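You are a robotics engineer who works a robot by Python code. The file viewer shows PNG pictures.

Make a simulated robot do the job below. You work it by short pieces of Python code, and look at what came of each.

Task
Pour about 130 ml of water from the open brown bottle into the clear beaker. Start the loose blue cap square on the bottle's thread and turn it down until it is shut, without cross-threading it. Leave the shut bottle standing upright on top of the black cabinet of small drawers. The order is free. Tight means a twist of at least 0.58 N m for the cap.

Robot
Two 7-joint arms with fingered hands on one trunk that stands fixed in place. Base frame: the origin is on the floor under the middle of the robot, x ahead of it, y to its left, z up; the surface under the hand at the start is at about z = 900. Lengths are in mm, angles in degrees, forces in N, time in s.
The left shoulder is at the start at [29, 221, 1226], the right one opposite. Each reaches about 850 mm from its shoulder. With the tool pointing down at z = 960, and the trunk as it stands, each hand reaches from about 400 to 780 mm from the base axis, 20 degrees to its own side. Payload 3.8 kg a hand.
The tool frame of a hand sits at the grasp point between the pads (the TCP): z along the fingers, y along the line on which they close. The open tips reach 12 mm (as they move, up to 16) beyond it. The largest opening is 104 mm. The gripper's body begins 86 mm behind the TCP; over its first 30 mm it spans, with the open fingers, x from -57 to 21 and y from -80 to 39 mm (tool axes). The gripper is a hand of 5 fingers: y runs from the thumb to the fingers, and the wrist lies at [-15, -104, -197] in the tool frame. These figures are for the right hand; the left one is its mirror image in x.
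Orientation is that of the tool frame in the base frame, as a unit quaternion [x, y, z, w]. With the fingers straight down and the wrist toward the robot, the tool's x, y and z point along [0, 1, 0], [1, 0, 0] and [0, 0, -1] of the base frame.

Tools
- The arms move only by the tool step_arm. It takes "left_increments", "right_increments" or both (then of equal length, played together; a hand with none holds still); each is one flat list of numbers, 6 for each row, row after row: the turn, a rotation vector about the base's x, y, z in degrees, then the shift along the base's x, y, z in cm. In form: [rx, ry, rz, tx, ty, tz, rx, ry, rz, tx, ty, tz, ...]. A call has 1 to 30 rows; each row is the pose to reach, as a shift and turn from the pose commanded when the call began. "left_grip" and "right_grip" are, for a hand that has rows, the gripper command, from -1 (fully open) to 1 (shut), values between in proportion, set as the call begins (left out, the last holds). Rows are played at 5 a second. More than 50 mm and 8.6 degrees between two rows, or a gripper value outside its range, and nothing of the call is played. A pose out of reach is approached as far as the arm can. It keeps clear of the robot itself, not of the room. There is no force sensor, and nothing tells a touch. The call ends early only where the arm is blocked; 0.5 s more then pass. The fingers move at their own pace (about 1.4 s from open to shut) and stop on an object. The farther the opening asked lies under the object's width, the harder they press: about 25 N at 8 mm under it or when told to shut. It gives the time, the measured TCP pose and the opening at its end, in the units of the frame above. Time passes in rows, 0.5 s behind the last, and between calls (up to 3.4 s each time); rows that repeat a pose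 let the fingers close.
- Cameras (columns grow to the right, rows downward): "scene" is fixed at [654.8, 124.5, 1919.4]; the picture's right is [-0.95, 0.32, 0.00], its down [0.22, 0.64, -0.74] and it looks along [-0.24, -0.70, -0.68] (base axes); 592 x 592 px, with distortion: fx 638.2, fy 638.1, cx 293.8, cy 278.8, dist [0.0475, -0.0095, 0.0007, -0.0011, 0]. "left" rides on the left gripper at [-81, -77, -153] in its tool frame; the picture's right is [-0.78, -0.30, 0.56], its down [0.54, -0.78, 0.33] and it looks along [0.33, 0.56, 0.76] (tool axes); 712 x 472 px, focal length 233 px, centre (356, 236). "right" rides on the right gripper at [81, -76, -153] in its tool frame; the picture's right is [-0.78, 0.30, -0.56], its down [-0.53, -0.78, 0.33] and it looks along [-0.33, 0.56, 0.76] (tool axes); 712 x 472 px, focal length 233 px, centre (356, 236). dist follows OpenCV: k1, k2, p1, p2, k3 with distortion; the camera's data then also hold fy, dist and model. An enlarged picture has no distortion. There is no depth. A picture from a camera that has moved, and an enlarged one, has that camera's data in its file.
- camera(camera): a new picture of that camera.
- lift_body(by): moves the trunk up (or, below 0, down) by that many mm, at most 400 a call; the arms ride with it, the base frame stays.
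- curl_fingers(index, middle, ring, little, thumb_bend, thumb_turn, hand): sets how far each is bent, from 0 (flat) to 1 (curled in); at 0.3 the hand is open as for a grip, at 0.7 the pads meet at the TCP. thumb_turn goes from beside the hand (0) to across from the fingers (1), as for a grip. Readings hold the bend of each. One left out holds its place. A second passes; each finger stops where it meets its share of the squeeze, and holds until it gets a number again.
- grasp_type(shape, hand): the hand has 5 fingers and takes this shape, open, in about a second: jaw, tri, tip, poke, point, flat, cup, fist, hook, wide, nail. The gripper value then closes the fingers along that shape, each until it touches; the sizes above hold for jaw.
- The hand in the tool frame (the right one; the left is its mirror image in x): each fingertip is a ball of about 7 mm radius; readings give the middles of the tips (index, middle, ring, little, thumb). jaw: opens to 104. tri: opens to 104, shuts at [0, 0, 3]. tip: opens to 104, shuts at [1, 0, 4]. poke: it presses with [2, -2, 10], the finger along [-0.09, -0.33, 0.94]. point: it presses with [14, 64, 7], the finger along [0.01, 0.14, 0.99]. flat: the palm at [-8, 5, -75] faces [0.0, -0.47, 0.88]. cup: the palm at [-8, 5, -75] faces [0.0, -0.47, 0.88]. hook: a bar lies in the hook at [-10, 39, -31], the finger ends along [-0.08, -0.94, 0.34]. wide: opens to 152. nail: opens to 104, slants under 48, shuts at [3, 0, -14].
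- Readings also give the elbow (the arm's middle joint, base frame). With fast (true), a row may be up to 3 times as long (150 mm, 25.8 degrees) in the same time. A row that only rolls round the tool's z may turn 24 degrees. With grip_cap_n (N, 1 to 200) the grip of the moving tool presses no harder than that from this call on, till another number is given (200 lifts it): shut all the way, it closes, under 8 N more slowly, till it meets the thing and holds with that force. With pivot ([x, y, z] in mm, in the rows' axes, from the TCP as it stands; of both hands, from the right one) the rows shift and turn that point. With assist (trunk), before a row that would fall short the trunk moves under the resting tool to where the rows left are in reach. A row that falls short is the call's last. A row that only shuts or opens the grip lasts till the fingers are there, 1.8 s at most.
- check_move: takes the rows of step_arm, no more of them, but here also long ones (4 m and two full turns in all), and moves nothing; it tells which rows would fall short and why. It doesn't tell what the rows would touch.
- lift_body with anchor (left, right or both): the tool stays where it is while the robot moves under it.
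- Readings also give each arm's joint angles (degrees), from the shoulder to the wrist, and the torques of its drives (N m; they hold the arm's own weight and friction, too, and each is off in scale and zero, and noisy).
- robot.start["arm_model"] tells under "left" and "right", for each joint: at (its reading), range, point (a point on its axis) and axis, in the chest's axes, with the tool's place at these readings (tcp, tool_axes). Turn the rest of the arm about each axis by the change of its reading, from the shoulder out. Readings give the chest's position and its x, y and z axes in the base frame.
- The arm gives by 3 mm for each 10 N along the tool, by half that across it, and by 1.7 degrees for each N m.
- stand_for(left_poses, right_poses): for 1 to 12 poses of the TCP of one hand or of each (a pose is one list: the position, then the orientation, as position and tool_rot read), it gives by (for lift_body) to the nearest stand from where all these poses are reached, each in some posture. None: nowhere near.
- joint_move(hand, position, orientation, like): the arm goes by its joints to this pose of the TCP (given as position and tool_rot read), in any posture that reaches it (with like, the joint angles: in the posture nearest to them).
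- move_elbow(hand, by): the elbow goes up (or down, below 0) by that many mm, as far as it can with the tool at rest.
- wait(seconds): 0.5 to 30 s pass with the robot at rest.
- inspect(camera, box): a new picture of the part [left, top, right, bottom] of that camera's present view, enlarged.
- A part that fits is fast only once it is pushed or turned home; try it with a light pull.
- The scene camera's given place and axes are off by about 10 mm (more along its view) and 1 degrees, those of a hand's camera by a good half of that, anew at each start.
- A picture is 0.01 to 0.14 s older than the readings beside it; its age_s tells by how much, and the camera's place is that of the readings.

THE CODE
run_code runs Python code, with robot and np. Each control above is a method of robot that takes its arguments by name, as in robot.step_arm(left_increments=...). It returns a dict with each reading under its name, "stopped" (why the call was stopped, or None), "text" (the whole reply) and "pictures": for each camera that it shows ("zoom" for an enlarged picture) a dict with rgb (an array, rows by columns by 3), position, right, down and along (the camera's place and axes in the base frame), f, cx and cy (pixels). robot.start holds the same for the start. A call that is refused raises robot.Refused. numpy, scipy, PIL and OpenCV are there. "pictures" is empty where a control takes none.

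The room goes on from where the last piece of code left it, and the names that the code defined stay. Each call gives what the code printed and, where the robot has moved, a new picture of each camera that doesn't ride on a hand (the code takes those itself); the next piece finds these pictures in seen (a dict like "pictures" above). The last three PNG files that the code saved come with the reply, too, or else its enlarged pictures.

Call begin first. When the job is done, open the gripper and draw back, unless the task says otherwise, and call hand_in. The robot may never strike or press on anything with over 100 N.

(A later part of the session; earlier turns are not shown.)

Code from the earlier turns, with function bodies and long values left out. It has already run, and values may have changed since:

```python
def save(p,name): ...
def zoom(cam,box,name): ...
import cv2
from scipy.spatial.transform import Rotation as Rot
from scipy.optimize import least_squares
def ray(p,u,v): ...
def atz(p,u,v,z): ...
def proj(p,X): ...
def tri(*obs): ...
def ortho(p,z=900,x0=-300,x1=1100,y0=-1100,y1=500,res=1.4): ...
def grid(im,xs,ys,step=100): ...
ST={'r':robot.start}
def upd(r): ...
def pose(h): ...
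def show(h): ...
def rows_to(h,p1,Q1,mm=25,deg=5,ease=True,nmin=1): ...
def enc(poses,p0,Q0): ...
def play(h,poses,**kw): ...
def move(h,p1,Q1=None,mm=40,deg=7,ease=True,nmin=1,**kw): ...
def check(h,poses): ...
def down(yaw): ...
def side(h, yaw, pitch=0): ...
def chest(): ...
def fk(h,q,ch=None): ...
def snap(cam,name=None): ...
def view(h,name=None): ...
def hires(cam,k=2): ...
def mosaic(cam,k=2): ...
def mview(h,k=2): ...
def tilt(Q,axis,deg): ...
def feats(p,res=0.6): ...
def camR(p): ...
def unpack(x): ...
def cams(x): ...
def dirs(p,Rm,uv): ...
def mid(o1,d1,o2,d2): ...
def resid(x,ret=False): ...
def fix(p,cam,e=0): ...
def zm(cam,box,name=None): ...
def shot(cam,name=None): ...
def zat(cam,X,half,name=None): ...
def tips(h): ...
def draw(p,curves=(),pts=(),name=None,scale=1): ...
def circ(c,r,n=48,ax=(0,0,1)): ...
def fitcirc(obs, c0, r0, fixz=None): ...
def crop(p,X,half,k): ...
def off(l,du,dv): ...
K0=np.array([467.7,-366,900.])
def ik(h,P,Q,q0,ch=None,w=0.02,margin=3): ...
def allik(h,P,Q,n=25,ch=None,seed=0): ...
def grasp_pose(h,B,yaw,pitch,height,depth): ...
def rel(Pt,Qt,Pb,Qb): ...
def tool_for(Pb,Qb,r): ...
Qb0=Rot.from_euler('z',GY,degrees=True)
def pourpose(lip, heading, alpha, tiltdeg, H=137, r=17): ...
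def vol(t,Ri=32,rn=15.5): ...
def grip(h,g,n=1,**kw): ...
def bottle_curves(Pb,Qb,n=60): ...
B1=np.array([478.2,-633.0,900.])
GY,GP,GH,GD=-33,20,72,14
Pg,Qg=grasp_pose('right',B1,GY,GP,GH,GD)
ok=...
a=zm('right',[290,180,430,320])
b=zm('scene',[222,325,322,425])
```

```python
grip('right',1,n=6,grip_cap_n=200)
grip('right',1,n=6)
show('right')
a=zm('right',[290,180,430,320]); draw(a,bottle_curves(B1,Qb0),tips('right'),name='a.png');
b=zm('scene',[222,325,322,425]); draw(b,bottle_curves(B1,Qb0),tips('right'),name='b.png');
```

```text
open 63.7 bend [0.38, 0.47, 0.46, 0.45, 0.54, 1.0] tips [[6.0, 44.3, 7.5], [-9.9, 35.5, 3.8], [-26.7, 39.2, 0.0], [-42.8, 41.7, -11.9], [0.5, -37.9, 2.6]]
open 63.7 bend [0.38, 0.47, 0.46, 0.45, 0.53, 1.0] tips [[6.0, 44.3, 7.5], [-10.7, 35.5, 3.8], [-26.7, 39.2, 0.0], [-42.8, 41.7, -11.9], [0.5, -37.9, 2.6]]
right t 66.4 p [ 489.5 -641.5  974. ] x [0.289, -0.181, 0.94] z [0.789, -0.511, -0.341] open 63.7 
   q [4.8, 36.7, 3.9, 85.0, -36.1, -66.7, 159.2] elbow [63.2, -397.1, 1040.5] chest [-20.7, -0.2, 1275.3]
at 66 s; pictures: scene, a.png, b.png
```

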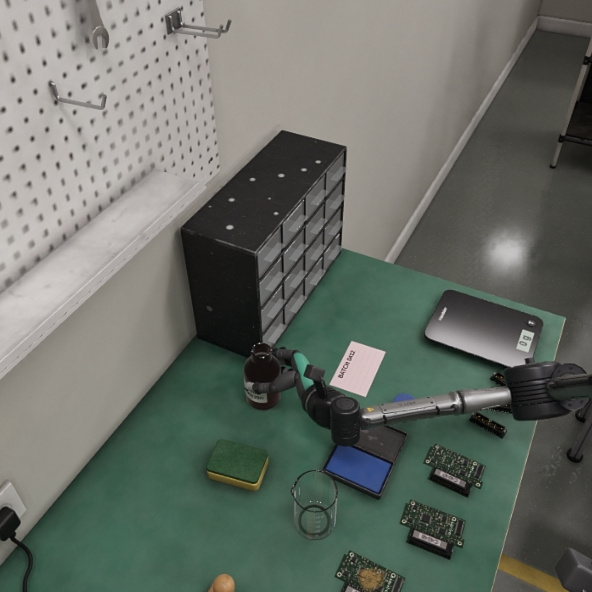

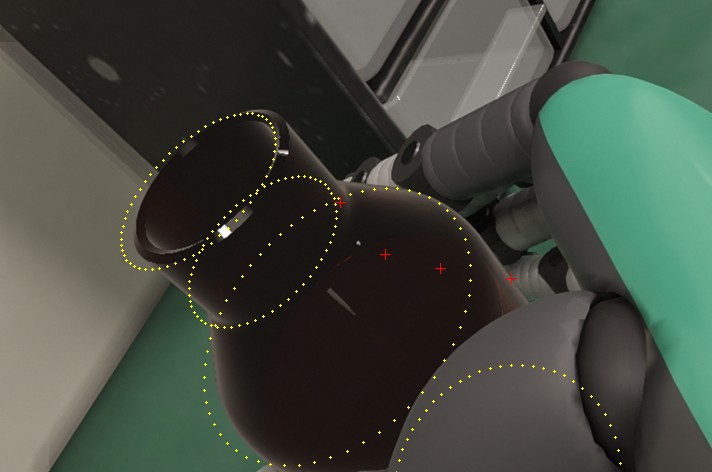

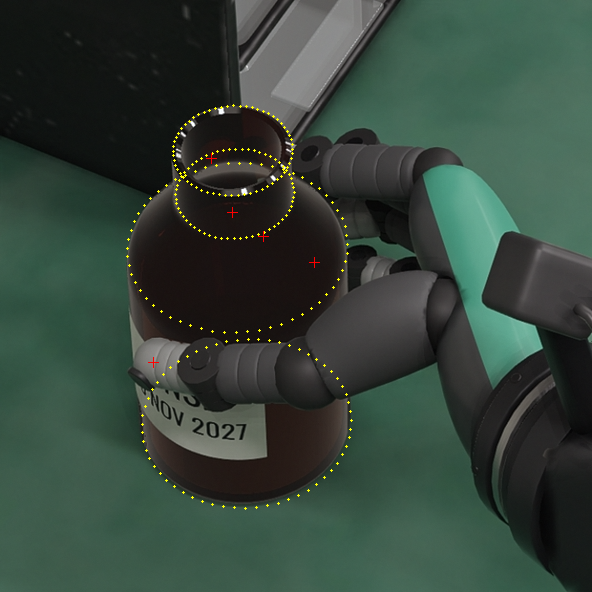

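```python
CMD={'right':(np.array([489.2,-641.2,974.0]),pose('right')[1]),'left':pose('left')}
RES={'right':[],'left':[]}
def resync(h): CMD[h]=pose(h); RES[h].clear()
def rows_to(h,p1,Q1,mm=25,deg=5,ease=True,nmin=1):
    p0,Q0=CMD[h]; dp=np.array(p1,float)-p0; rv=(Q1*Q0.inv()).as_rotvec(degrees=True)
    k=1.5 if ease else 1
    n=max(nmin,int(np.ceil(k*max(np.linalg.norm(dp)/mm,np.linalg.norm(rv)/deg))))
    t=np.arange(1,n+1)/n
    if ease: t=3*t*t-2*t**3
    return [(p0+dp*a,Rot.from_rotvec(rv*a,degrees=True)*Q0) for a in t]
def err(h):
    p,Q=pose(h); return np.concatenate([p-CMD[h][0],(Q*CMD[h][1].inv()).as_rotvec(degrees=True)])
def play(h,poses,**kw):
    for i in range(0,len(poses),30):
        ch=poses[i:i+30]
        r=upd(robot.step_arm(**{h+'_increments':enc(ch,*CMD[h])},**kw))
        CMD[h]=(np.array(ch[-1][0],float),ch[-1][1]); e=err(h); RES[h].append(e)
        if r.get('stopped') or np.linalg.norm(e[:3])>8 or np.linalg.norm(e[3:])>4:
            print('OFF',e,r['text'][-500:]); resync(h); return False
    return True
def move(h,p1,Q1=None,mm=40,deg=7,ease=True,nmin=1,**kw):
    if Q1 is None: Q1=CMD[h][1]
    return play(h,rows_to(h,p1,Q1,mm,deg,ease,nmin),**kw)
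def by(h,d,**kw): return move(h,CMD[h][0]+np.array(d,float),**kw)
def check(h,poses): return robot.check_move(**{h+'_increments':enc(poses,*CMD[h])})['text']
def show(h):
    r=ST['r'];print(h,'t',r['time_s'],'cmd',CMD[h][0],'err',err(h),'open',r[h+'_opening'],'\n   q',r[h+'_joint angles'],'elbow',r[h+'_elbow'],'tau',r[h+'_joint torques'])
ref=zm('right',[250,170,470,390],'a.png')
by('right',[0,0,20],mm=6); show('right')
a=zm('right',[250,170,470,390],'b.png')
b=zm('scene',[212,315,322,425],'c.png'); print(ST['r']['right_fingertips'])
```

```text
right t 68.3 cmd [ 489.2 -641.2  994. ] err [-1.4   1.5  -0.3   0.06 -0.02 -0.09] open 63.6 
   q [4.3, 37.3, 5.6, 88.4, -34.4, -68.5, 156.2] elbow [59.2, -399.6, 1047.9] tau [6.91, 12.18, 5.08, 10.14, -2.13, 0.39, 0.06]
[[5.2, 44.3, 7.3], [-11.4, 37.5, 3.5], [-28.1, 39.6, 0.0], [-42.8, 41.7, -11.9], [0.5, -37.9, 2.6]]
at 68 s; pictures: scene, a.png, b.png, c.png
```

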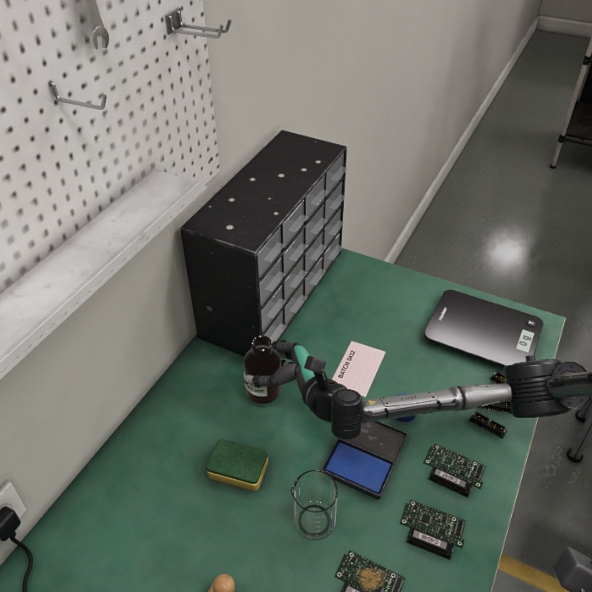

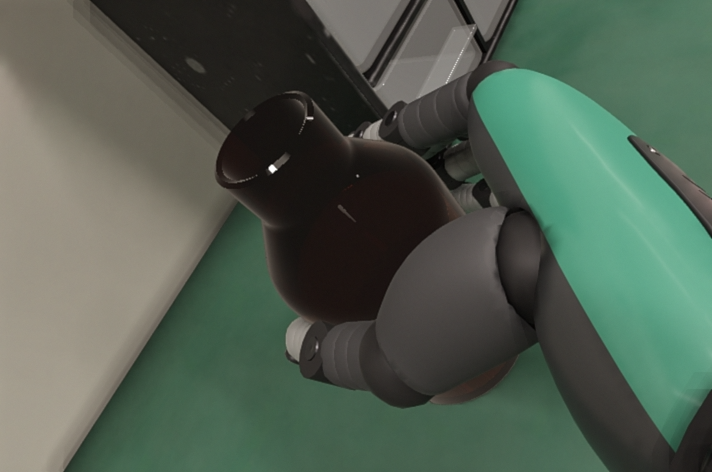

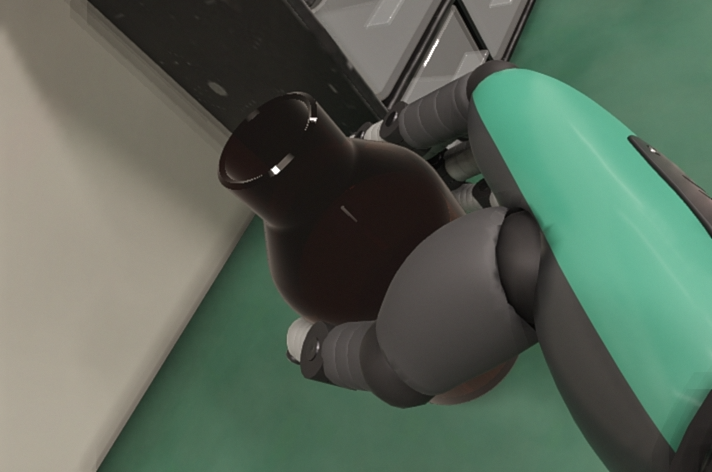

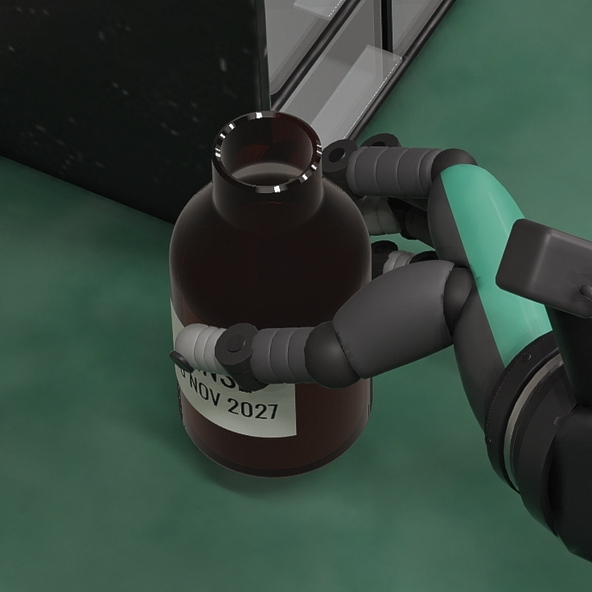

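```python
def fitpose(obs,Pb,ax0=(0,0,1),wax=0.0):
    # obs: (p, height on axis, radius, pixels); returns base centre and axis
    ax0=np.array(ax0,float); e1=np.cross(ax0,[0.2,1,0.1]);e1/=np.linalg.norm(e1);e2=np.cross(ax0,e1)
    def un(x):
        ax=ax0+np.radians(x[3])*e1+np.radians(x[4])*e2; return x[:3],ax/np.linalg.norm(ax)
    def f(x):
        P,ax=un(x); r=[]
        for p,z,rad,uv in obs:
            c=proj(p,circ(P+ax*z,rad,720,ax)); dep=(P+ax*z-p['position'])@p['along']
            for u in uv:
                d=np.linalg.norm(c-u,axis=1); i=np.argmin(d); t=c[(i+1)%720]-c[i-1]; t/=np.linalg.norm(t)
                r.append((t[0]*(u[1]-c[i,1])-t[1]*(u[0]-c[i,0]))*dep/p['f'])
        return np.concatenate([r,wax*x[3:]])
    s_=least_squares(f,np.concatenate([Pb,[0,0]]),diff_step=None,x_scale=1.0); return (*un(s_.x),s_.fun.round(1))
Pb,ax,res=fitpose([(a,137,18.4,[(219,178),(224,150),(240,122),(268,100),(298,92),(317,103),(318,122),(300,155),(270,180),(235,191)]),
  (a,3,34,[(440,404),(480,398),(505,380),(518,355)]),(b,3,34,[(270,477),(190,440),(360,435)])],B1+[0,0,20])
print(Pb,ax,res,np.degrees(np.arccos(ax[2])))
print(ax.round(3).tolist())
draw(a,[circ(Pb+ax*z,r,60,ax) for z,r in [(3,34.5),(92,34.5),(117,18.3),(137,18.3)]],name='a.png')
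draw(b,[circ(Pb+ax*z,r,60,ax) for z,r in [(3,34.5),(92,34.5),(117,18.3),(137,18.3)]],name='b.png');
```

```text
[ 478.47 -632.75  920.56] [-0.03  0.01  1.  ] [-0.3 -0.4  0.4  0.3 -0.2 -0.3 -0.   0.1 -0.   0.1 -0.4  0.4  0.9 -0.1 -0.8  0.5 -0.4  0.  -0. ] 1.76369252567032
[-0.03, 0.008, 1.0]
at 68 s; pictures: a.png, b.png
```

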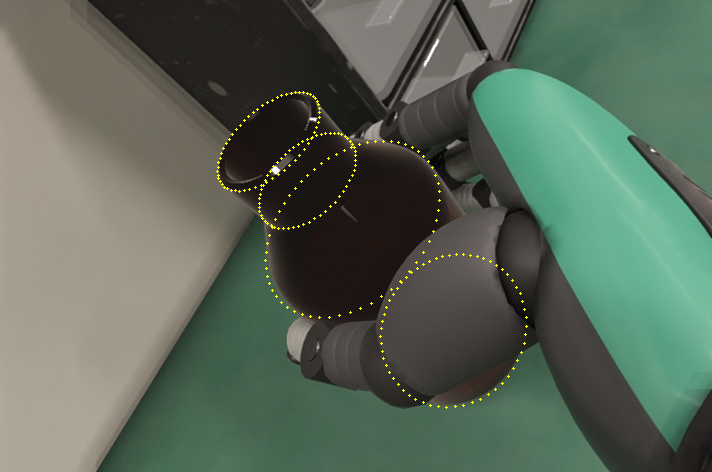

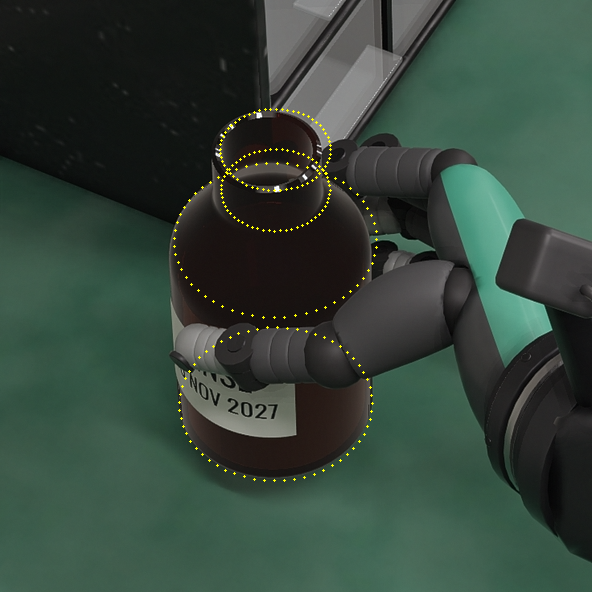

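```python
def frame(ax,heading):
    ax=np.array(ax,float);ax/=np.linalg.norm(ax); x=np.array([np.cos(np.radians(heading)),np.sin(np.radians(heading)),0]); x-=ax*(x@ax); x/=np.linalg.norm(x)
    return Rot.from_matrix(np.stack([x,np.cross(ax,x),ax],1))
axm=np.array([-0.023,0.006,1]); axm/=np.linalg.norm(axm); mouth=Pb+ax*137
REL=rel(*pose('right'),mouth-axm*137,frame(axm,GY)); print(REL[0],REL[1].apply([0,0,1]))
def bottle_now(h='right',r=None):
    r=r or REL; p,Q=pose(h); return p+Q.apply(r[0]),Q*r[1]
for heading,alpha in ((50,65),(65,65),(80,65),(65,75)):
    print(heading,alpha); q=np.array(ST['r']['right_joint angles'])
    d=np.array([np.cos(np.radians(heading)),np.sin(np.radians(heading)),0])
    for t in (0,30,60,75,90):
        lip=K0-d*10+[0,0,125] if t>=60 else K0-d*(10+(60-t))+[0,0,125+(60-t)]
        Pt,Qt=tool_for(*pourpose(lip,heading,alpha,t),REL)
        q,e=ik('right',Pt,Qt,q); pts=fk('right',q)[2]
        print('  ',t,q.round(0),round(e,1),'elb',pts[3].round(0),'wr',pts[5].round(0),'cam',(Pt+Qt.apply([81,-76,-153])).round(0),'tcp',Pt.round(0))
PL,QL=np.array([560,-150,1020.]),side('left',-65,5)
print('cam',PL+QL.apply([-81,-77,-153]),'wrist',PL+QL.apply([15,-104,-197]))
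for q,e in allik('left',PL,QL,12): print(q,e)
show('left')
```

```text
[-73.05  -0.78  13.21] [ 0.93  0.01 -0.36]
50 65
   0 [-20.  35.   0. 129. -38. -79. 151.] 0.0 elb [ -42. -387. 1040.] wr [ 270. -286. 1077.] cam [ 336. -332. 1151.] tcp [ 425. -436. 1021.]
   30 [-14.  39. -10. 122. -49. -88. 132.] 0.0 elb [ -15. -401. 1045.] wr [ 286. -266. 1046.] cam [ 376. -285. 1107.] tcp [ 425. -437. 1005.]
   60 [ -6.  41. -21. 115. -60. -93. 109.] 0.0 elb [  15. -404. 1045.] wr [ 303. -247. 1018.] cam [ 408. -247. 1048.] tcp [ 432. -429. 1002.]
   75 [ -5.  44. -23. 116. -63. -94.  96.] 0.0 elb [  21. -416. 1055.] wr [ 302. -248. 1019.] cam [ 410. -244. 1031.] tcp [ 429. -432. 1019.]
   90 [ -3.  47. -26. 116. -65. -94.  83.] 0.0 elb [  28. -427. 1065.] wr [ 301. -249. 1021.] cam [ 410. -244. 1014.] tcp [ 430. -431. 1036.]
65 65
   0 [-28.  40.  11. 127. -27. -59. 150.] 0.0 elb [ -65. -414. 1070.] wr [ 256. -340. 1077.] cam [ 332. -368. 1151.] tcp [ 445. -445. 1021.]
   30 [-24.  45.  -0. 123. -43. -68. 135.] 0.0 elb [ -42. -428. 1075.] wr [ 266. -317. 1046.] cam [ 358. -312. 1107.] tcp [ 445. -445. 1005.]
   60 [-17.  47. -12. 118. -57. -75. 116.] 0.0 elb [ -17. -431. 1072.] wr [ 277. -293. 1018.] cam [ 379. -266. 1048.] tcp [ 449. -436. 1002.]
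   75 [-16.  51. -14. 119. -61. -77. 105.] 0.0 elb [ -11. -443. 1084.] wr [ 277. -295. 1019.] cam [ 381. -263. 1031.] tcp [ 448. -439. 1019.]
   90 [-15.  54. -16. 119. -64. -78.  93.] 0.0 elb [  -4. -453. 1096.] wr [ 276. -296. 1021.] cam [ 380. -263. 1014.] tcp [ 448. -439. 1036.]
80 65
   0 [-34.  48.  18. 122. -16. -39. 148.] 0.0 elb [ -68. -445. 1106.] wr [ 256. -396. 1077.] cam [ 337. -403. 1151.] tcp [ 466. -448. 1021.]
   30 [-31.  50.   8. 120. -40. -47. 139.] 0.0 elb [ -55. -447. 1102.] wr [ 261. -371. 1046.] cam [ 347. -342. 1107.] tcp [ 466. -449. 1005.]
   60 [-25.  52.  -2. 117. -58. -55. 124.] 0.0 elb [ -37. -449. 1099.] wr [ 265. -345. 1018.] cam [ 356. -293. 1048.] tcp [ 468. -438. 1002.]
   75 [-25.  55.  -4. 117. -63. -58. 116.] 0.0 elb [ -31. -459. 1110.] wr [ 265. -347. 1019.] cam [ 357. -289. 1031.] tcp [ 467. -442. 1019.]
   90 [-25.  58.  -5. 117. -68. -60. 106.] 0.0 elb [ -25. -469. 1123.] wr [ 265. -348. 1021.] cam [ 357. -290. 1014.] tcp [ 467. -441. 1036.]
65 75
   0 [-20.  37.   4. 126. -33. -72. 151.] 0.0 elb [ -39. -400. 1049.] wr [ 277. -311. 1077.] cam [ 347. -352. 1151.] tcp [ 445. -447. 1021.]
   30 [-16.  41.  -8. 119. -52. -78. 139.] 0.0 elb [ -21. -412. 1054.] wr [ 285. -292. 1029.] cam [ 372. -298. 1096.] tcp [ 445. -448. 1006.]
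   60 [-11.  44. -18. 112. -68. -82. 122.] 0.0 elb [  -1. -417. 1056.] wr [ 291. -280.  988.] cam [ 389. -260. 1030.] tcp [ 450. -437. 1004.]
   75 [-11.  48. -20. 112. -72. -82. 113.] 0.0 elb [   1. -431. 1070.] wr [ 287. -290.  985.] cam [ 389. -261. 1011.] tcp [ 448. -440. 1021.]
   90 [-11.  52. -22. 112. -76. -81. 102.] 0.0 elb [   4. -445. 1085.] wr [ 282. -299.  986.] cam [ 386. -266.  993.] tcp [ 449. -439. 1038.]
cam [ 428.78  -50.8  1114.03] wrist [ 382.25  -14.9  1022.23]
[ 17.32  -3.79 -37.08  84.34 -31.57 -16.18 124.48] [ 119.96  183.82 1000.83]
[ 29.21   7.85 -54.35  84.35 135.53  25.76 -22.28] [ 169.62  237.02 1022.24]
[ 36.55  12.18 -64.07  84.35 -45.18 -31.11 169.  ] [ 196.2   256.53 1042.18]
[  56.9    16.8   -89.81   84.35  -40.41  -43.65 -169.  ] [ 256.21  277.01 1109.06]
[  68.99   15.3  -104.96   84.35  -35.35  -50.13 -157.62] [ 283.63  270.37 1154.58]
left t 68.3 cmd [ 480.7   61.6 1250. ] err [ 0.   -1.8   0.7   0.08  0.08 -0.  ] open 103.8 
   q [93.1, 33.0, -61.8, 106.4, 64.4, -101.1, 59.0] elbow [278.1, 357.9, 1290.9] tau [12.26, -0.26, 8.28, -2.07, -0.69, 0.27, 0.06]
at 68 s; pictures: none, as the robot has not moved
```

```python
QL=side('left',-88,10); PL=np.array([470,-45,1105.])+QL.apply([81,77,153]); print(PL,'wrist',PL+QL.apply([15,-104,-197]))
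PLh=PL+[-30,30,130]
for q,e in allik('left',PL,QL,12): print(q,e)
print()
for q,e in allik('left',PLh,QL,12): print(q,e)
ql,e=ik('left',PLh,QL,np.array([35,0,-50,95,-30,-45,140.]));print(ql,e)
q0=np.array(ST['r']['left_joint angles'])
for a_ in np.linspace(0,1,9):
    p,Rm,pts,_=fk('left',q0+(ql-q0)*a_); print(p.round(0),'elb',pts[3].round(0),'wr',pts[5].round(0))
```

```text
[ 551.72 -178.84  998.66] wrist [ 440.92   14.02 1018.1 ]
[  25.     -4.66  -31.21   73.09 -116.25   23.27 -152.24] [ 157.08  181.93 1017.64]
[  37.4     8.74  -54.64   73.08 -119.1     8.36 -124.24] [ 203.76  241.47 1046.24]
[  40.02   10.44  -58.92   73.09 -127.08    6.03 -112.08] [ 212.25  248.92 1054.15]
[  40.03   10.45  -58.94   73.09 -127.13    6.02 -112.02] [ 212.28  248.95 1054.18]
[ 44.    12.51 -65.22  73.08  19.72  -3.53 107.06] [ 224.36  257.95 1066.73]
[ 45.87  13.29 -68.09  73.07  -7.43  -3.33 136.87] [ 229.75  261.36 1072.82]
[  51.4    15.01  -76.44   73.08  -53.98   -6.22 -169.  ] [ 244.78  268.78 1091.49]
[  74.21   13.71 -110.27   73.08  -63.31  -24.22 -129.07] [ 293.67  263.11 1176.22]

[  20.89   -7.51  -23.54   99.52 -141.97   44.98 -127.83] [ 139.42  171.04 1010.81]
[ 30.69   9.02 -38.18  99.52  38.11 -34.14  73.59] [ 180.75  248.68 1030.22]
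[  37.92   16.62  -47.53   99.52 -145.28   28.57  -91.98] [ 204.49  283.55 1054.67]
[  40.14   18.46  -50.29   99.52 -146.82   27.15  -87.5 ] [ 210.85  291.83 1062.76]
[  41.89   19.79  -52.45   99.52 -148.21   26.13  -83.89] [ 215.63  297.74 1069.28]
[  53.71   26.23  -66.56   99.52 -161.     21.13  -58.08] [ 242.75  325.61 1114.15]
[ 67.31  29.6  -82.31  99.51  -0.81 -19.27 154.44] [ 265.91  339.63 1166.16]
[  83.85   29.15 -101.29   99.51  -22.66  -22.04 -169.  ] [ 285.99  337.75 1230.83]
[ 60.36  28.34 -74.32  99.52   9.59 -19.71 137.73] 0.026037137745088357
[ 480.   60. 1251.] elb [ 279.  358. 1294.] wr [ 377.   84. 1448.]
[ 515.   30. 1232.] elb [ 281.  355. 1274.] wr [ 394.   79. 1414.]
[ 543.    1. 1216.] elb [ 282.  352. 1255.] wr [ 407.   73. 1378.]
[ 564.  -27. 1202.] elb [ 281.  349. 1235.] wr [ 417.   68. 1341.]
[ 577.  -53. 1189.] elb [ 279.  346. 1216.] wr [ 423.   63. 1303.]
[ 579.  -79. 1176.] elb [ 275.  343. 1196.] wr [ 425.   58. 1264.]
[ 570. -104. 1162.] elb [ 270.  340. 1177.] wr [ 424.   53. 1225.]
[ 551. -127. 1146.] elb [ 263.  337. 1158.] wr [ 419.   49. 1186.]
[ 522. -149. 1129.] elb [ 255.  334. 1140.] wr [ 410.   44. 1148.]
at 68 s; pictures: none, as the robot has not moved
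```

```python
QL=down(-85)*Rot.from_euler('x',-20,degrees=True); print(QL.as_matrix().T)
PL=np.array([455,-50,1100.])+QL.apply([81,77,153]); print(PL,'wrist',PL+QL.apply([15,-104,-197]))
t=check('left',[(PL+[0,0,130],QL),(PL,QL)]);print(t)
if t.startswith('every'):
    move('left',PL+[0,0,130],QL); move('left',PL,QL,mm=25); show('left')
    shot('left','a.png'); zk0=zat('left',K0+[0,0,55],55,'b.png')
```

```text
[[ 1.    0.09 -0.  ]
 [ 0.08 -0.94  0.34]
 [ 0.03 -0.34 -0.94]]
[ 546.56 -167.15  982.56] wrist [ 547.11   -1.37 1132.11]
every row is in reach
left fingertips at the last pose, as now bent (base frame): [[544.0, -224.0, 1000.0], [561.0, -223.0, 1000.0], [578.0, -221.0, 1004.0], [592.0, -211.0, 1020.0], [540.0, -113.0, 961.0]]
left t 75.0 cmd [ 546.56 -167.15  982.56] err [-1.16 -1.75  1.24 -0.07  0.35  0.29] open 103.8 
   q [62.1, 0.0, -58.0, 50.1, 93.6, -54.4, -58.8] elbow [280.5, 194.5, 1143.0] tau [15.02, -3.37, 5.62, 3.28, 0.75, 0.37, 0.06]
at 75 s; pictures: scene, a.png, b.png
```

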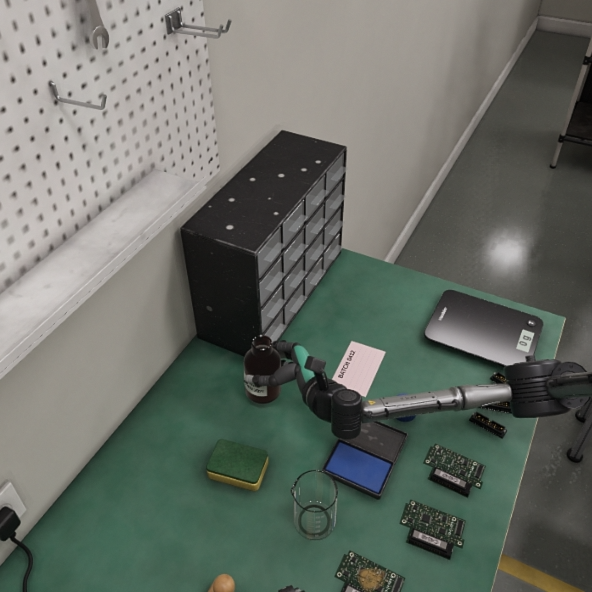

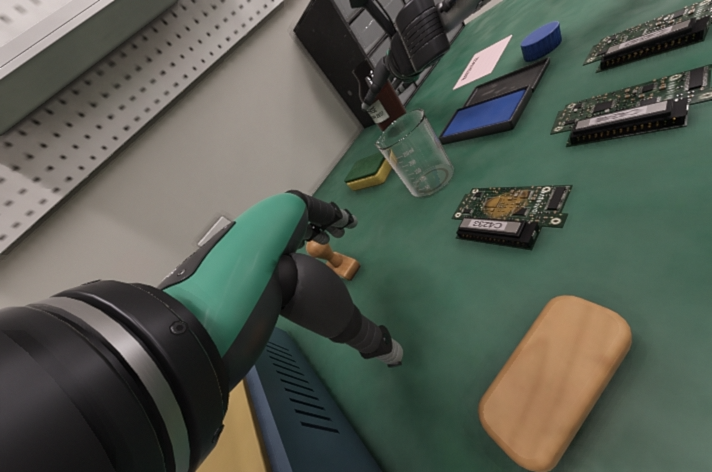

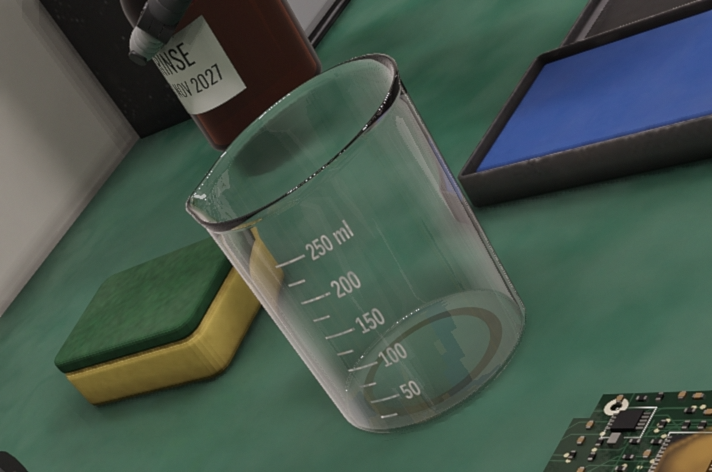

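```python
def upright(p,X,fov_mm=130,size=700):
    o=p['position']; al=np.array(X,float)-o; dist=np.linalg.norm(al); al/=dist
    rt=np.cross(al,[0,0,1]);rt/=np.linalg.norm(rt);dn=np.cross(al,rt)
    q=dict(position=o,right=rt,down=dn,along=al,f=size*dist/fov_mm,cx=(size-1)/2,cy=(size-1)/2)
    U,V=np.meshgrid(np.arange(size),np.arange(size))
    D=((U-q['cx'])/q['f'])[...,None]*rt+((V-q['cy'])/q['f'])[...,None]*dn+al
    uv=proj(p,o+D.reshape(-1,3)*100).astype(np.float32)
    q['rgb']=cv2.remap(np.ascontiguousarray(p['rgb']),uv[:,0].reshape(size,size),uv[:,1].reshape(size,size),cv2.INTER_CUBIC); return q
def oncyl(p,u,v,c,r):
    o,d=ray(p,u,v); a_=d[:2]@d[:2]; oc=o[:2]-c[:2]; b_=oc@d[:2]; t=(-b_-np.sqrt(b_*b_-a_*(oc@oc-r*r)))/a_; return o+t*d
print('rim',fitcirc([(zk0,[(380,54),(401,80),(300,189),(215,231),(290,93),(240,133)])],[467,-366,993],35,993.5))
for ml,(u,v) in {250:(303,256),200:(329,293),150:(353,330),125:(351,351),100:(376,364),50:(398,398)}.items():
    print(ml,oncyl(zk0,u,v,K0,33.6))
HEAD,ALPHA=60,65
dP=np.array([np.cos(np.radians(HEAD)),np.sin(np.radians(HEAD)),0])
def lip_at(t):
    back=9+np.interp(t,[0,30,55,68,90],[80,42,10,0,0]); up=np.interp(t,[0,30,55,68,80,90],[190,165,135,122,116,114])
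    return K0-dP*back+[0,0,up]
def pour_tool(t): return tool_for(*pourpose(lip_at(t),HEAD,ALPHA,t),REL)
def beaker_dist(X):
    r=np.hypot(*(X[:,:2]-K0[:2]).T); dz=np.maximum(X[:,2]-994,0); return np.hypot(np.maximum(np.abs(r-34.5)-2,0),dz)
for t in (0,15,30,45,55,62,68,74,80,86,92):
    Pb_,Qb_=pourpose(lip_at(t),HEAD,ALPHA,t); Pt,Qt=pour_tool(t)
    surf=np.concatenate([circ([0,0,z],np.interp(z,[0,92,104,117,137],[34.5,34.5,29,18.4,18.4]),36) for z in range(0,138,4)])
    th=Pt+Qt.apply([[0.5,-38,2.6],[0,-46,-22],[0,-42,-55]])
    print(t,round(beaker_dist(Pb_+Qb_.apply(surf)).min(),1),(beaker_dist(th)-[9,13,18]).round(0),'low',round((Pb_+Qb_.apply(surf))[:,2].min()))
```

```text
rim (array([ 470.29, -368.69,  993.5 ,   37.41]), array([-0.5,  0.9, -0.5,  0.1, -0.4,  0.5]))
250 [ 482.1  -335.64  974.65]
200 [ 481.9  -335.55  959.78]
150 [ 482.19 -335.68  944.38]
125 [ 486.47 -338.13  937.02]
100 [ 482.22 -335.7   929.36]
50 [ 482.53 -335.85  913.69]
0 35.0 [33. 40. 62.] low 953
15 36.5 [21. 26. 50.] low 941
30 30.6 [17. 18. 39.] low 938
45 17.2 [15. 12. 28.] low 938
55 8.5 [13.  9. 21.] low 942
62 5.5 [14.  9. 19.] low 948
68 2.1 [15.  9. 17.] low 954
74 4.5 [19. 13. 18.] low 964
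80 5.3 [23. 17. 20.] low 975
86 8.0 [27. 19. 21.] low 988
92 10.9 [29. 22. 23.] low 998
at 75 s; pictures: none, as the robot has not moved
```

```python
K0=np.array([468.5,-366.7,900.])
def lip_at(t):
    back=12+np.interp(t,[0,30,55,68,90],[80,42,11,0,0]); up=np.interp(t,[0,30,55,68,80,90],[195,170,142,131,124,119])
    return K0-dP*back+[0,0,up]
for t in (0,30,45,55,62,68,74,80,86,92):
    Pb_,Qb_=pourpose(lip_at(t),HEAD,ALPHA,t); Pt,Qt=pour_tool(t); th=Pt+Qt.apply([[0.5,-38,2.6],[0,-46,-22],[0,-42,-55]])
    print(t,round(beaker_dist(Pb_+Qb_.apply(surf)).min(),1),(beaker_dist(th)-[9,13,18]).round(0),end=' | ')
by('right',[-8,12,50],mm=15)
P0,Q0=pour_tool(0)
t=check('right',[(P0+[0,0,10],Q0)]+[pour_tool(t) for t in (0,20,40,60,75,90)]);print(t)
if t.startswith('every'):
    move('right',P0+[0,0,10],Q0,mm=16,deg=3); show('right')
    a=zm('right',[250,170,470,390]); draw(a,bottle_curves(*bottle_now()),name='a.png')
```

```text
0 38.0 [38. 45. 67.] | 30 35.7 [21. 22. 44.] | 45 23.7 [19. 16. 33.] | 55 15.5 [17. 13. 26.] | 62 13.0 [17. 13. 23.] | 68 10.5 [18. 12. 21.] | 74 12.4 [22. 16. 23.] | 80 13.8 [26. 19. 24.] | 86 14.8 [30. 22. 26.] | 92 16.7 [32. 25. 27.] | every row is in reach
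right fingertips at the last pose, as now bent (base frame): [[464.0, -450.0, 1067.0], [448.0, -457.0, 1064.0], [434.0, -465.0, 1069.0], [417.0, -467.0, 1079.0], [429.0, -434.0, 996.0]]
right t 80.4 cmd [ 428.14 -462.28 1040.87] err [-1.64  0.48 -0.37  0.31 -0.18 -0.33] open 63.3 
   q [-28.9, 36.8, 14.8, 131.2, -26.0, -63.8, 146.0] elbow [-72.5, -403.7, 1061.7] tau [2.66, 7.49, 5.47, 9.94, -2.11, 0.88, 0.12]
at 80 s; pictures: scene, a.png
```

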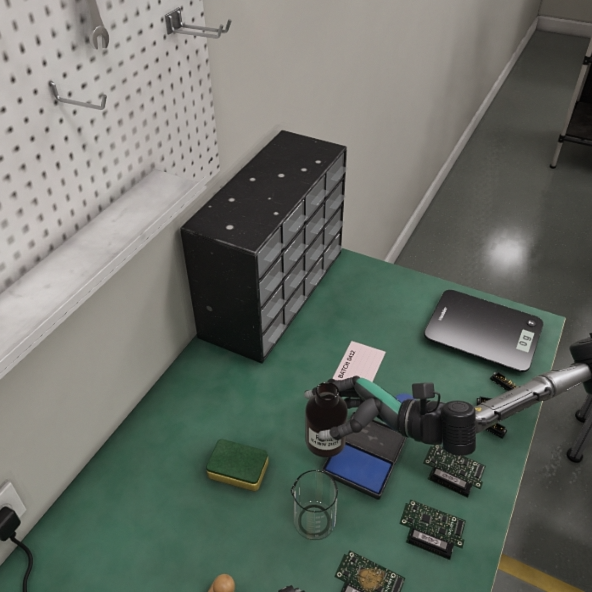

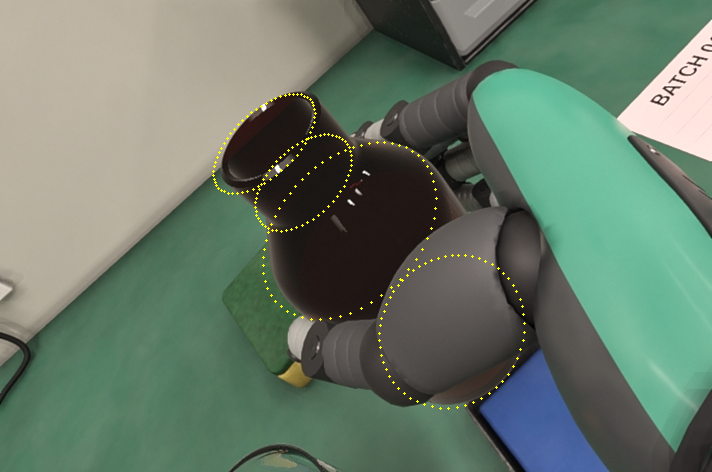

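```python
TILT=[0.0]
def tilt_to(t1,rate=2.5,hold=0):
    t0=TILT[0]; n=max(1,int(np.ceil(abs(t1-t0)/rate)))
    ok=play('right',[pour_tool(t) for t in np.linspace(t0,t1,n+1)[1:]]+[pour_tool(t1)]*hold); TILT[0]=t1; return ok
def kcurves(): return [circ(K0+[0,0,93],35.5),circ(K0+[0,0,1],33)]
def pourlook():
    b=zm('scene',[235,395,395,555]); draw(b,kcurves(),[lip_at(TILT[0])],name='a.png')
    c=zat('left',K0+[0,0,85],85); draw(upright(c,K0+[0,0,85],200),name='b.png')
    d=zm('right',[120,100,520,460]); draw(d,kcurves(),[lip_at(TILT[0])],name='c.png')
move('right',*pour_tool(0),mm=10)
tilt_to(50); show('right'); pourlook()
```

```text
right t 85.5 cmd [ 436.93 -447.05 1014.77] err [-1.63 -0.45 -1.57  0.3  -0.32 -0.06] open 63.4 
   q [-18.0, 46.4, -8.4, 121.9, -51.6, -79.5, 120.4] elbow [-21.5, -430.3, 1072.8] tau [4.46, 8.25, 5.61, 8.69, -2.57, -0.09, -0.03]
at 86 s; pictures: scene, a.png, b.png, c.png
```

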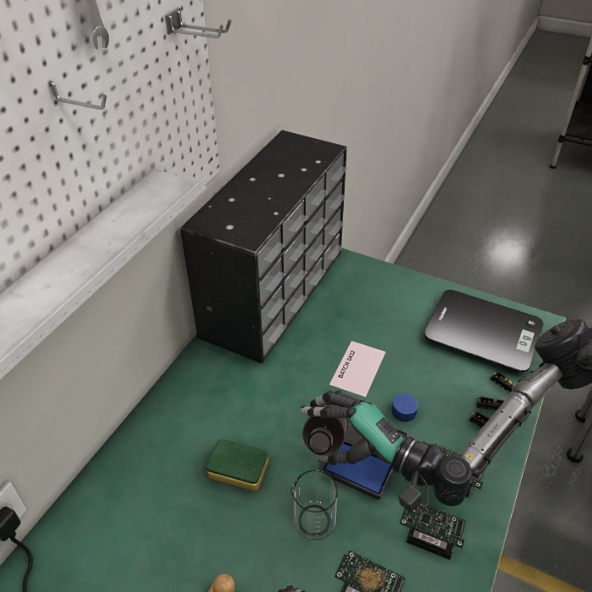

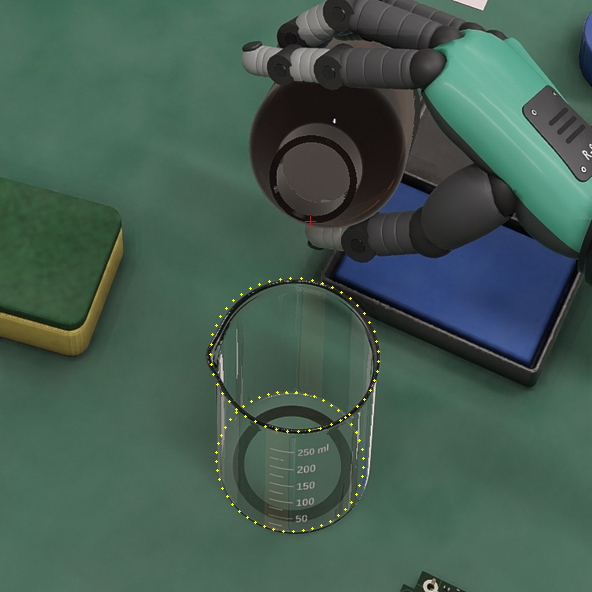

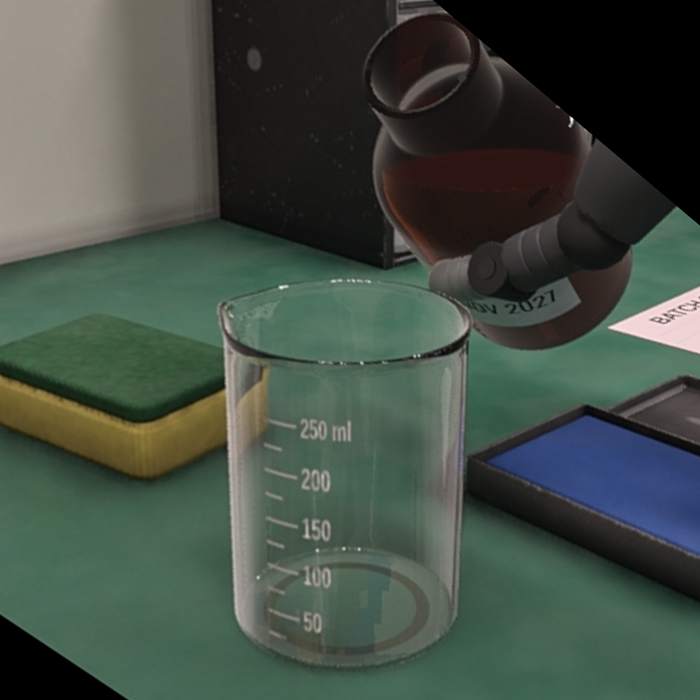

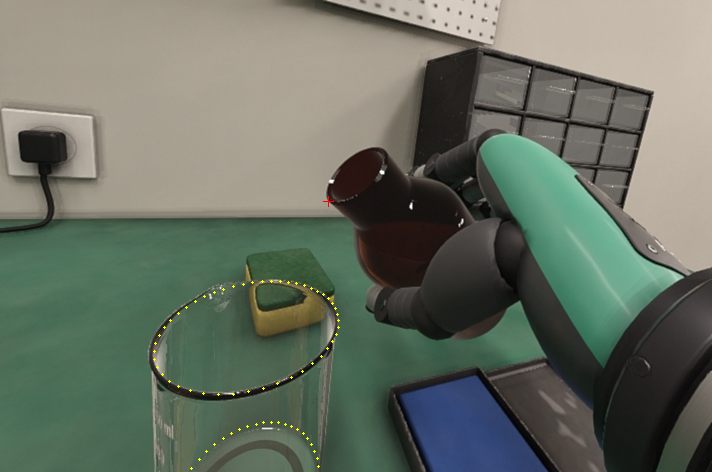

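```python
tilt_to(66,rate=1.5); show('right')
def pourlook():
    b=zm('scene',[255,420,385,550],'a.png')
    c=zat('left',K0+[0,0,80],80); draw(upright(c,K0+[0,0,80],180),name='b.png')
    d=zm('right',[190,170,450,400]); draw(d,kcurves(),[lip_at(TILT[0]),K0+[0,0,93]],name='c.png')
pourlook()
```

```text
right t 88.2 cmd [ 441.25 -439.57 1016.61] err [-0.65 -0.23 -0.61  0.13 -0.29 -0.2 ] open 63.4 
   q [-13.2, 48.2, -15.6, 119.1, -57.6, -82.9, 108.7] elbow [-7.5, -436.7, 1073.7] tau [5.03, 8.38, 5.44, 8.25, -2.63, -0.29, -0.06]
at 89 s; pictures: scene, a.png, b.png, c.png
```

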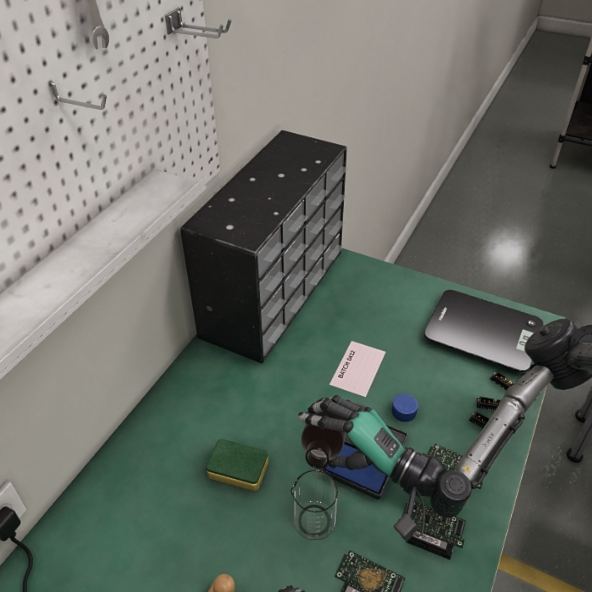

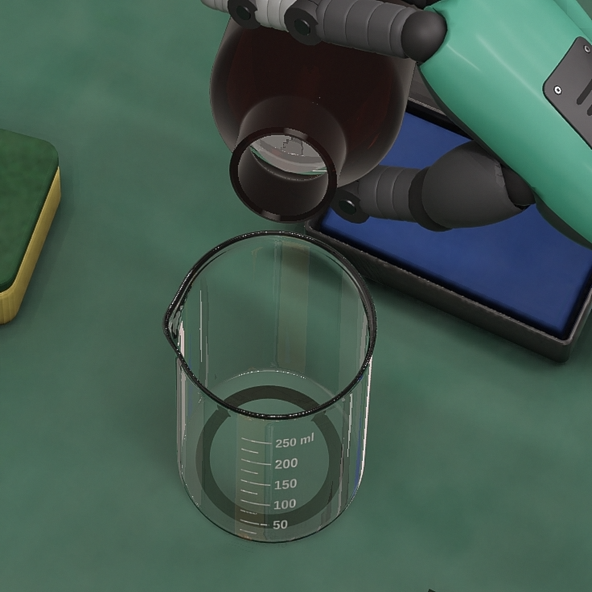

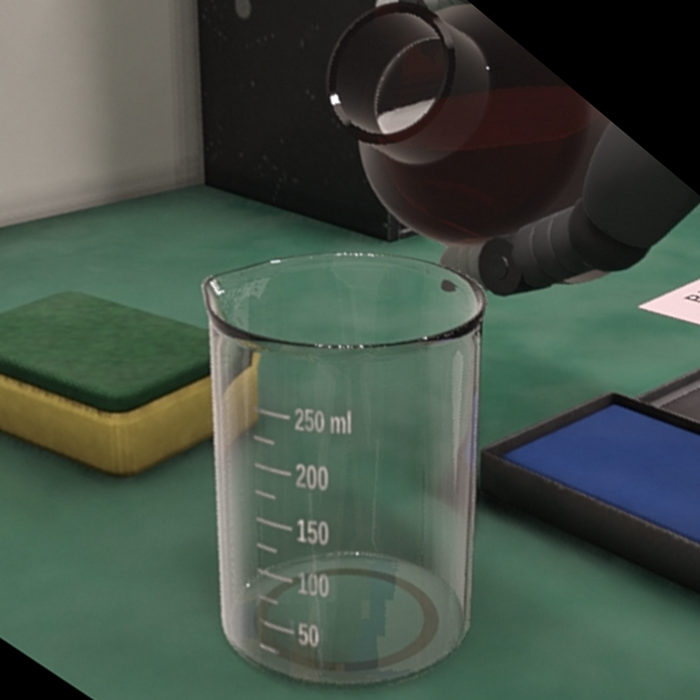

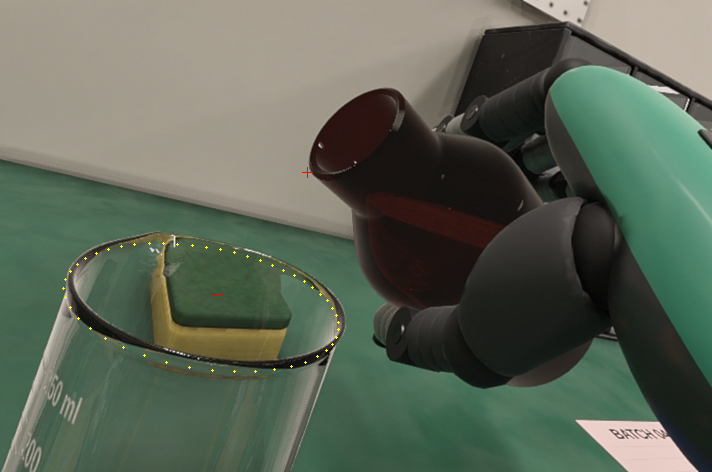

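```python
tilt_to(77,rate=0.8); show('right'); pourlook()
```

```text
right t 92.1 cmd [ 441.14 -439.76 1022.  ] err [-1.04  0.56 -0.3   0.31 -0.44  0.08] open 64.0 
   q [-12.5, 50.3, -17.7, 118.4, -60.7, -83.2, 101.3] elbow [-1.5, -440.0, 1079.8] tau [5.13, 9.04, 5.6, 8.02, -2.56, -0.38, -0.05]
at 94 s; pictures: scene, a.png, b.png, c.png
```

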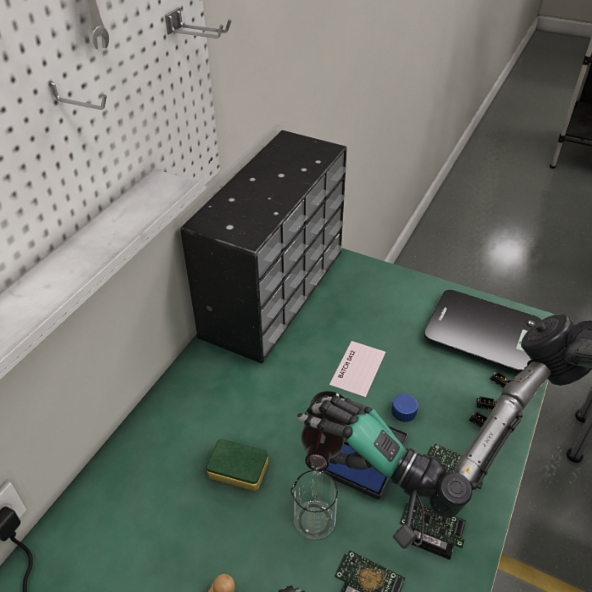

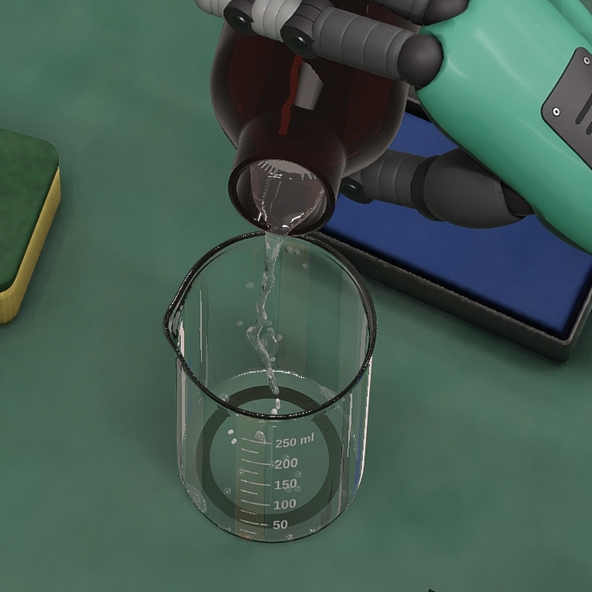

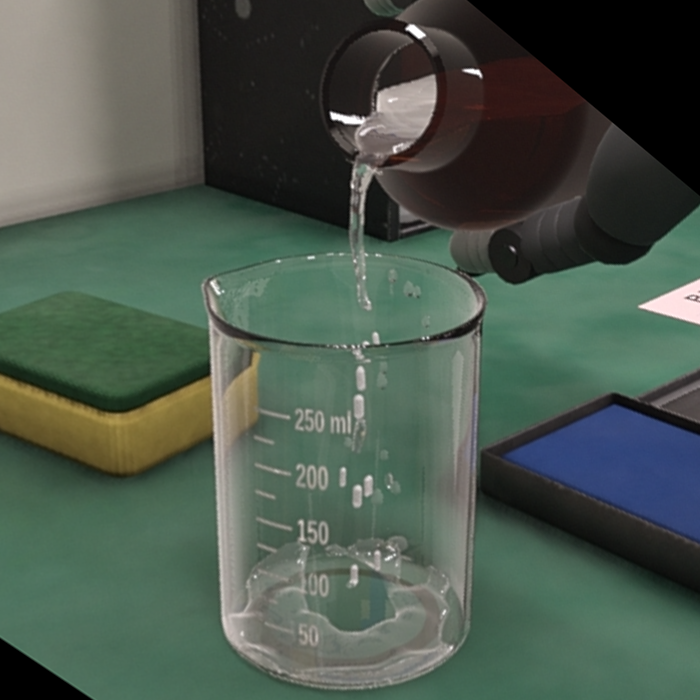

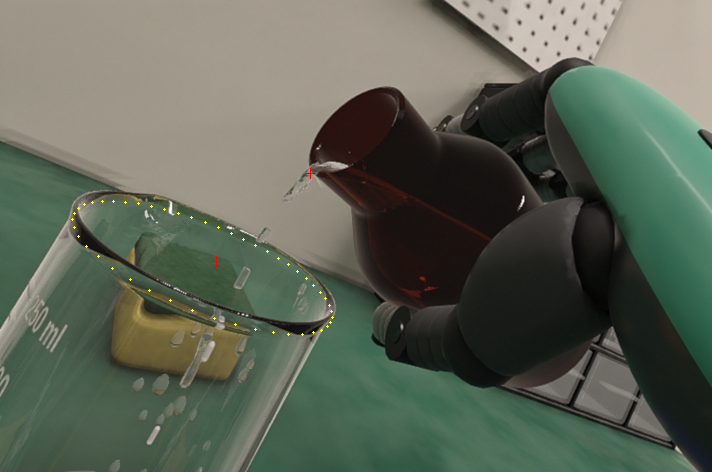

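```python
tilt_to(80.5,rate=0.35); upd(robot.wait(seconds=4)); show('right'); pourlook()
```

```text
right t 102.6 cmd [ 441.08 -439.86 1023.97] err [-0.08  0.46  0.63  0.23 -0.33  0.07] open 57.0 
   q [-12.0, 50.7, -18.6, 118.0, -61.8, -83.3, 98.4] elbow [2.2, -441.2, 1082.8] tau [4.83, 8.75, 5.65, 8.36, -2.46, -0.32, -0.05]
at 104 s; pictures: scene, a.png, b.png, c.png
```

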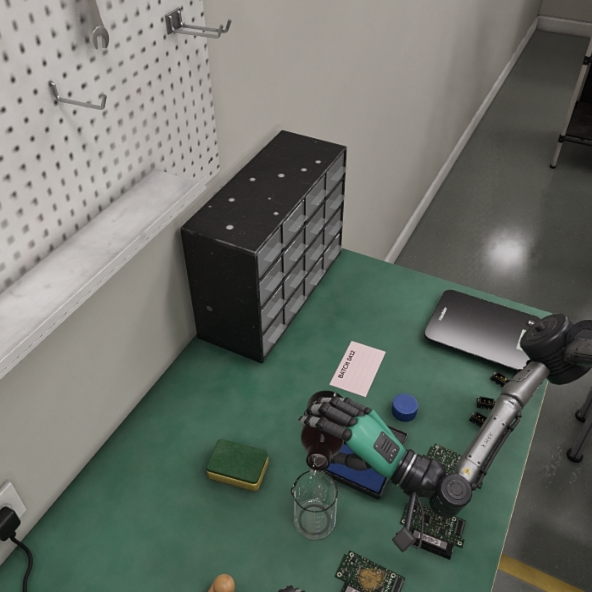

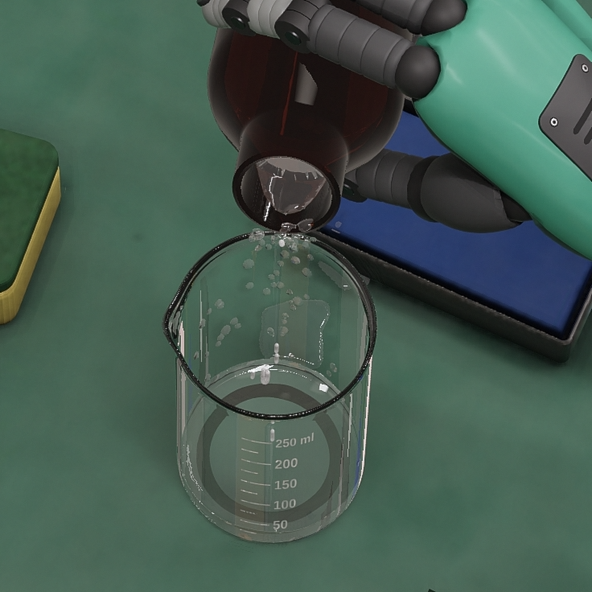

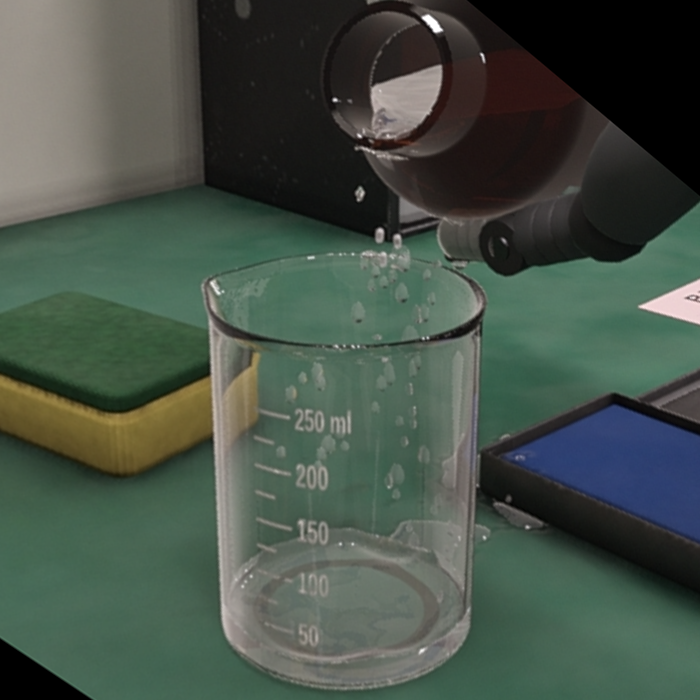

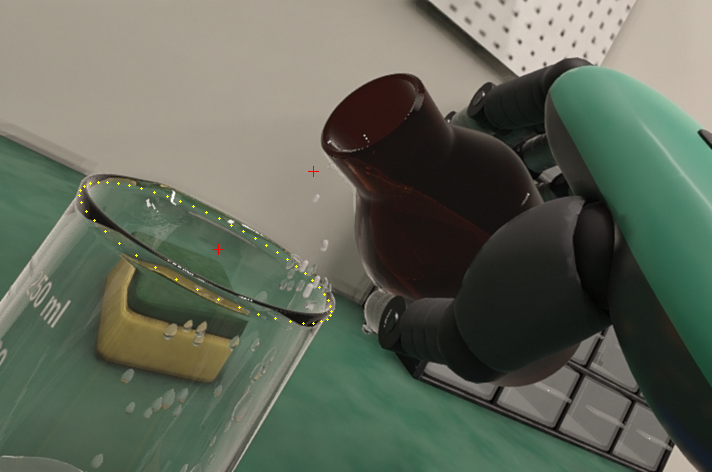

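```python
tilt_to(60,rate=5.2); upd(robot.wait(seconds=2)); show('right'); print(ST['r']['right_bend'],ST['r']['right_fingertips'])
b=zm('scene',[275,440,375,540],'a.png')
c=zat('left',K0+[0,0,50],55); cu=upright(c,K0+[0,0,45],130); draw(cu,name='b.png')
d=zm('right',[250,170,470,390]); draw(d,bottle_curves(*bottle_now()),name='c.png');
```

```text
right t 110.8 cmd [ 439.72 -442.22 1015.19] err [-1.52  0.52  0.01  0.33 -0.08 -0.06] open 57.3 
   q [-15.3, 47.5, -12.5, 120.5, -55.1, -81.5, 112.7] elbow [-13.1, -429.9, 1070.3] tau [4.51, 8.56, 5.39, 8.81, -2.46, -0.14, -0.01]
[0.45, 0.46, 0.45, 0.49, 0.55, 0.98] [[4.8, 39.1, 5.9], [-9.9, 38.5, 5.6], [-28.0, 39.8, 2.0], [-42.9, 36.3, -12.6], [4.2, -33.1, 3.5]]
at 112 s; pictures: scene, a.png, b.png, c.png
```

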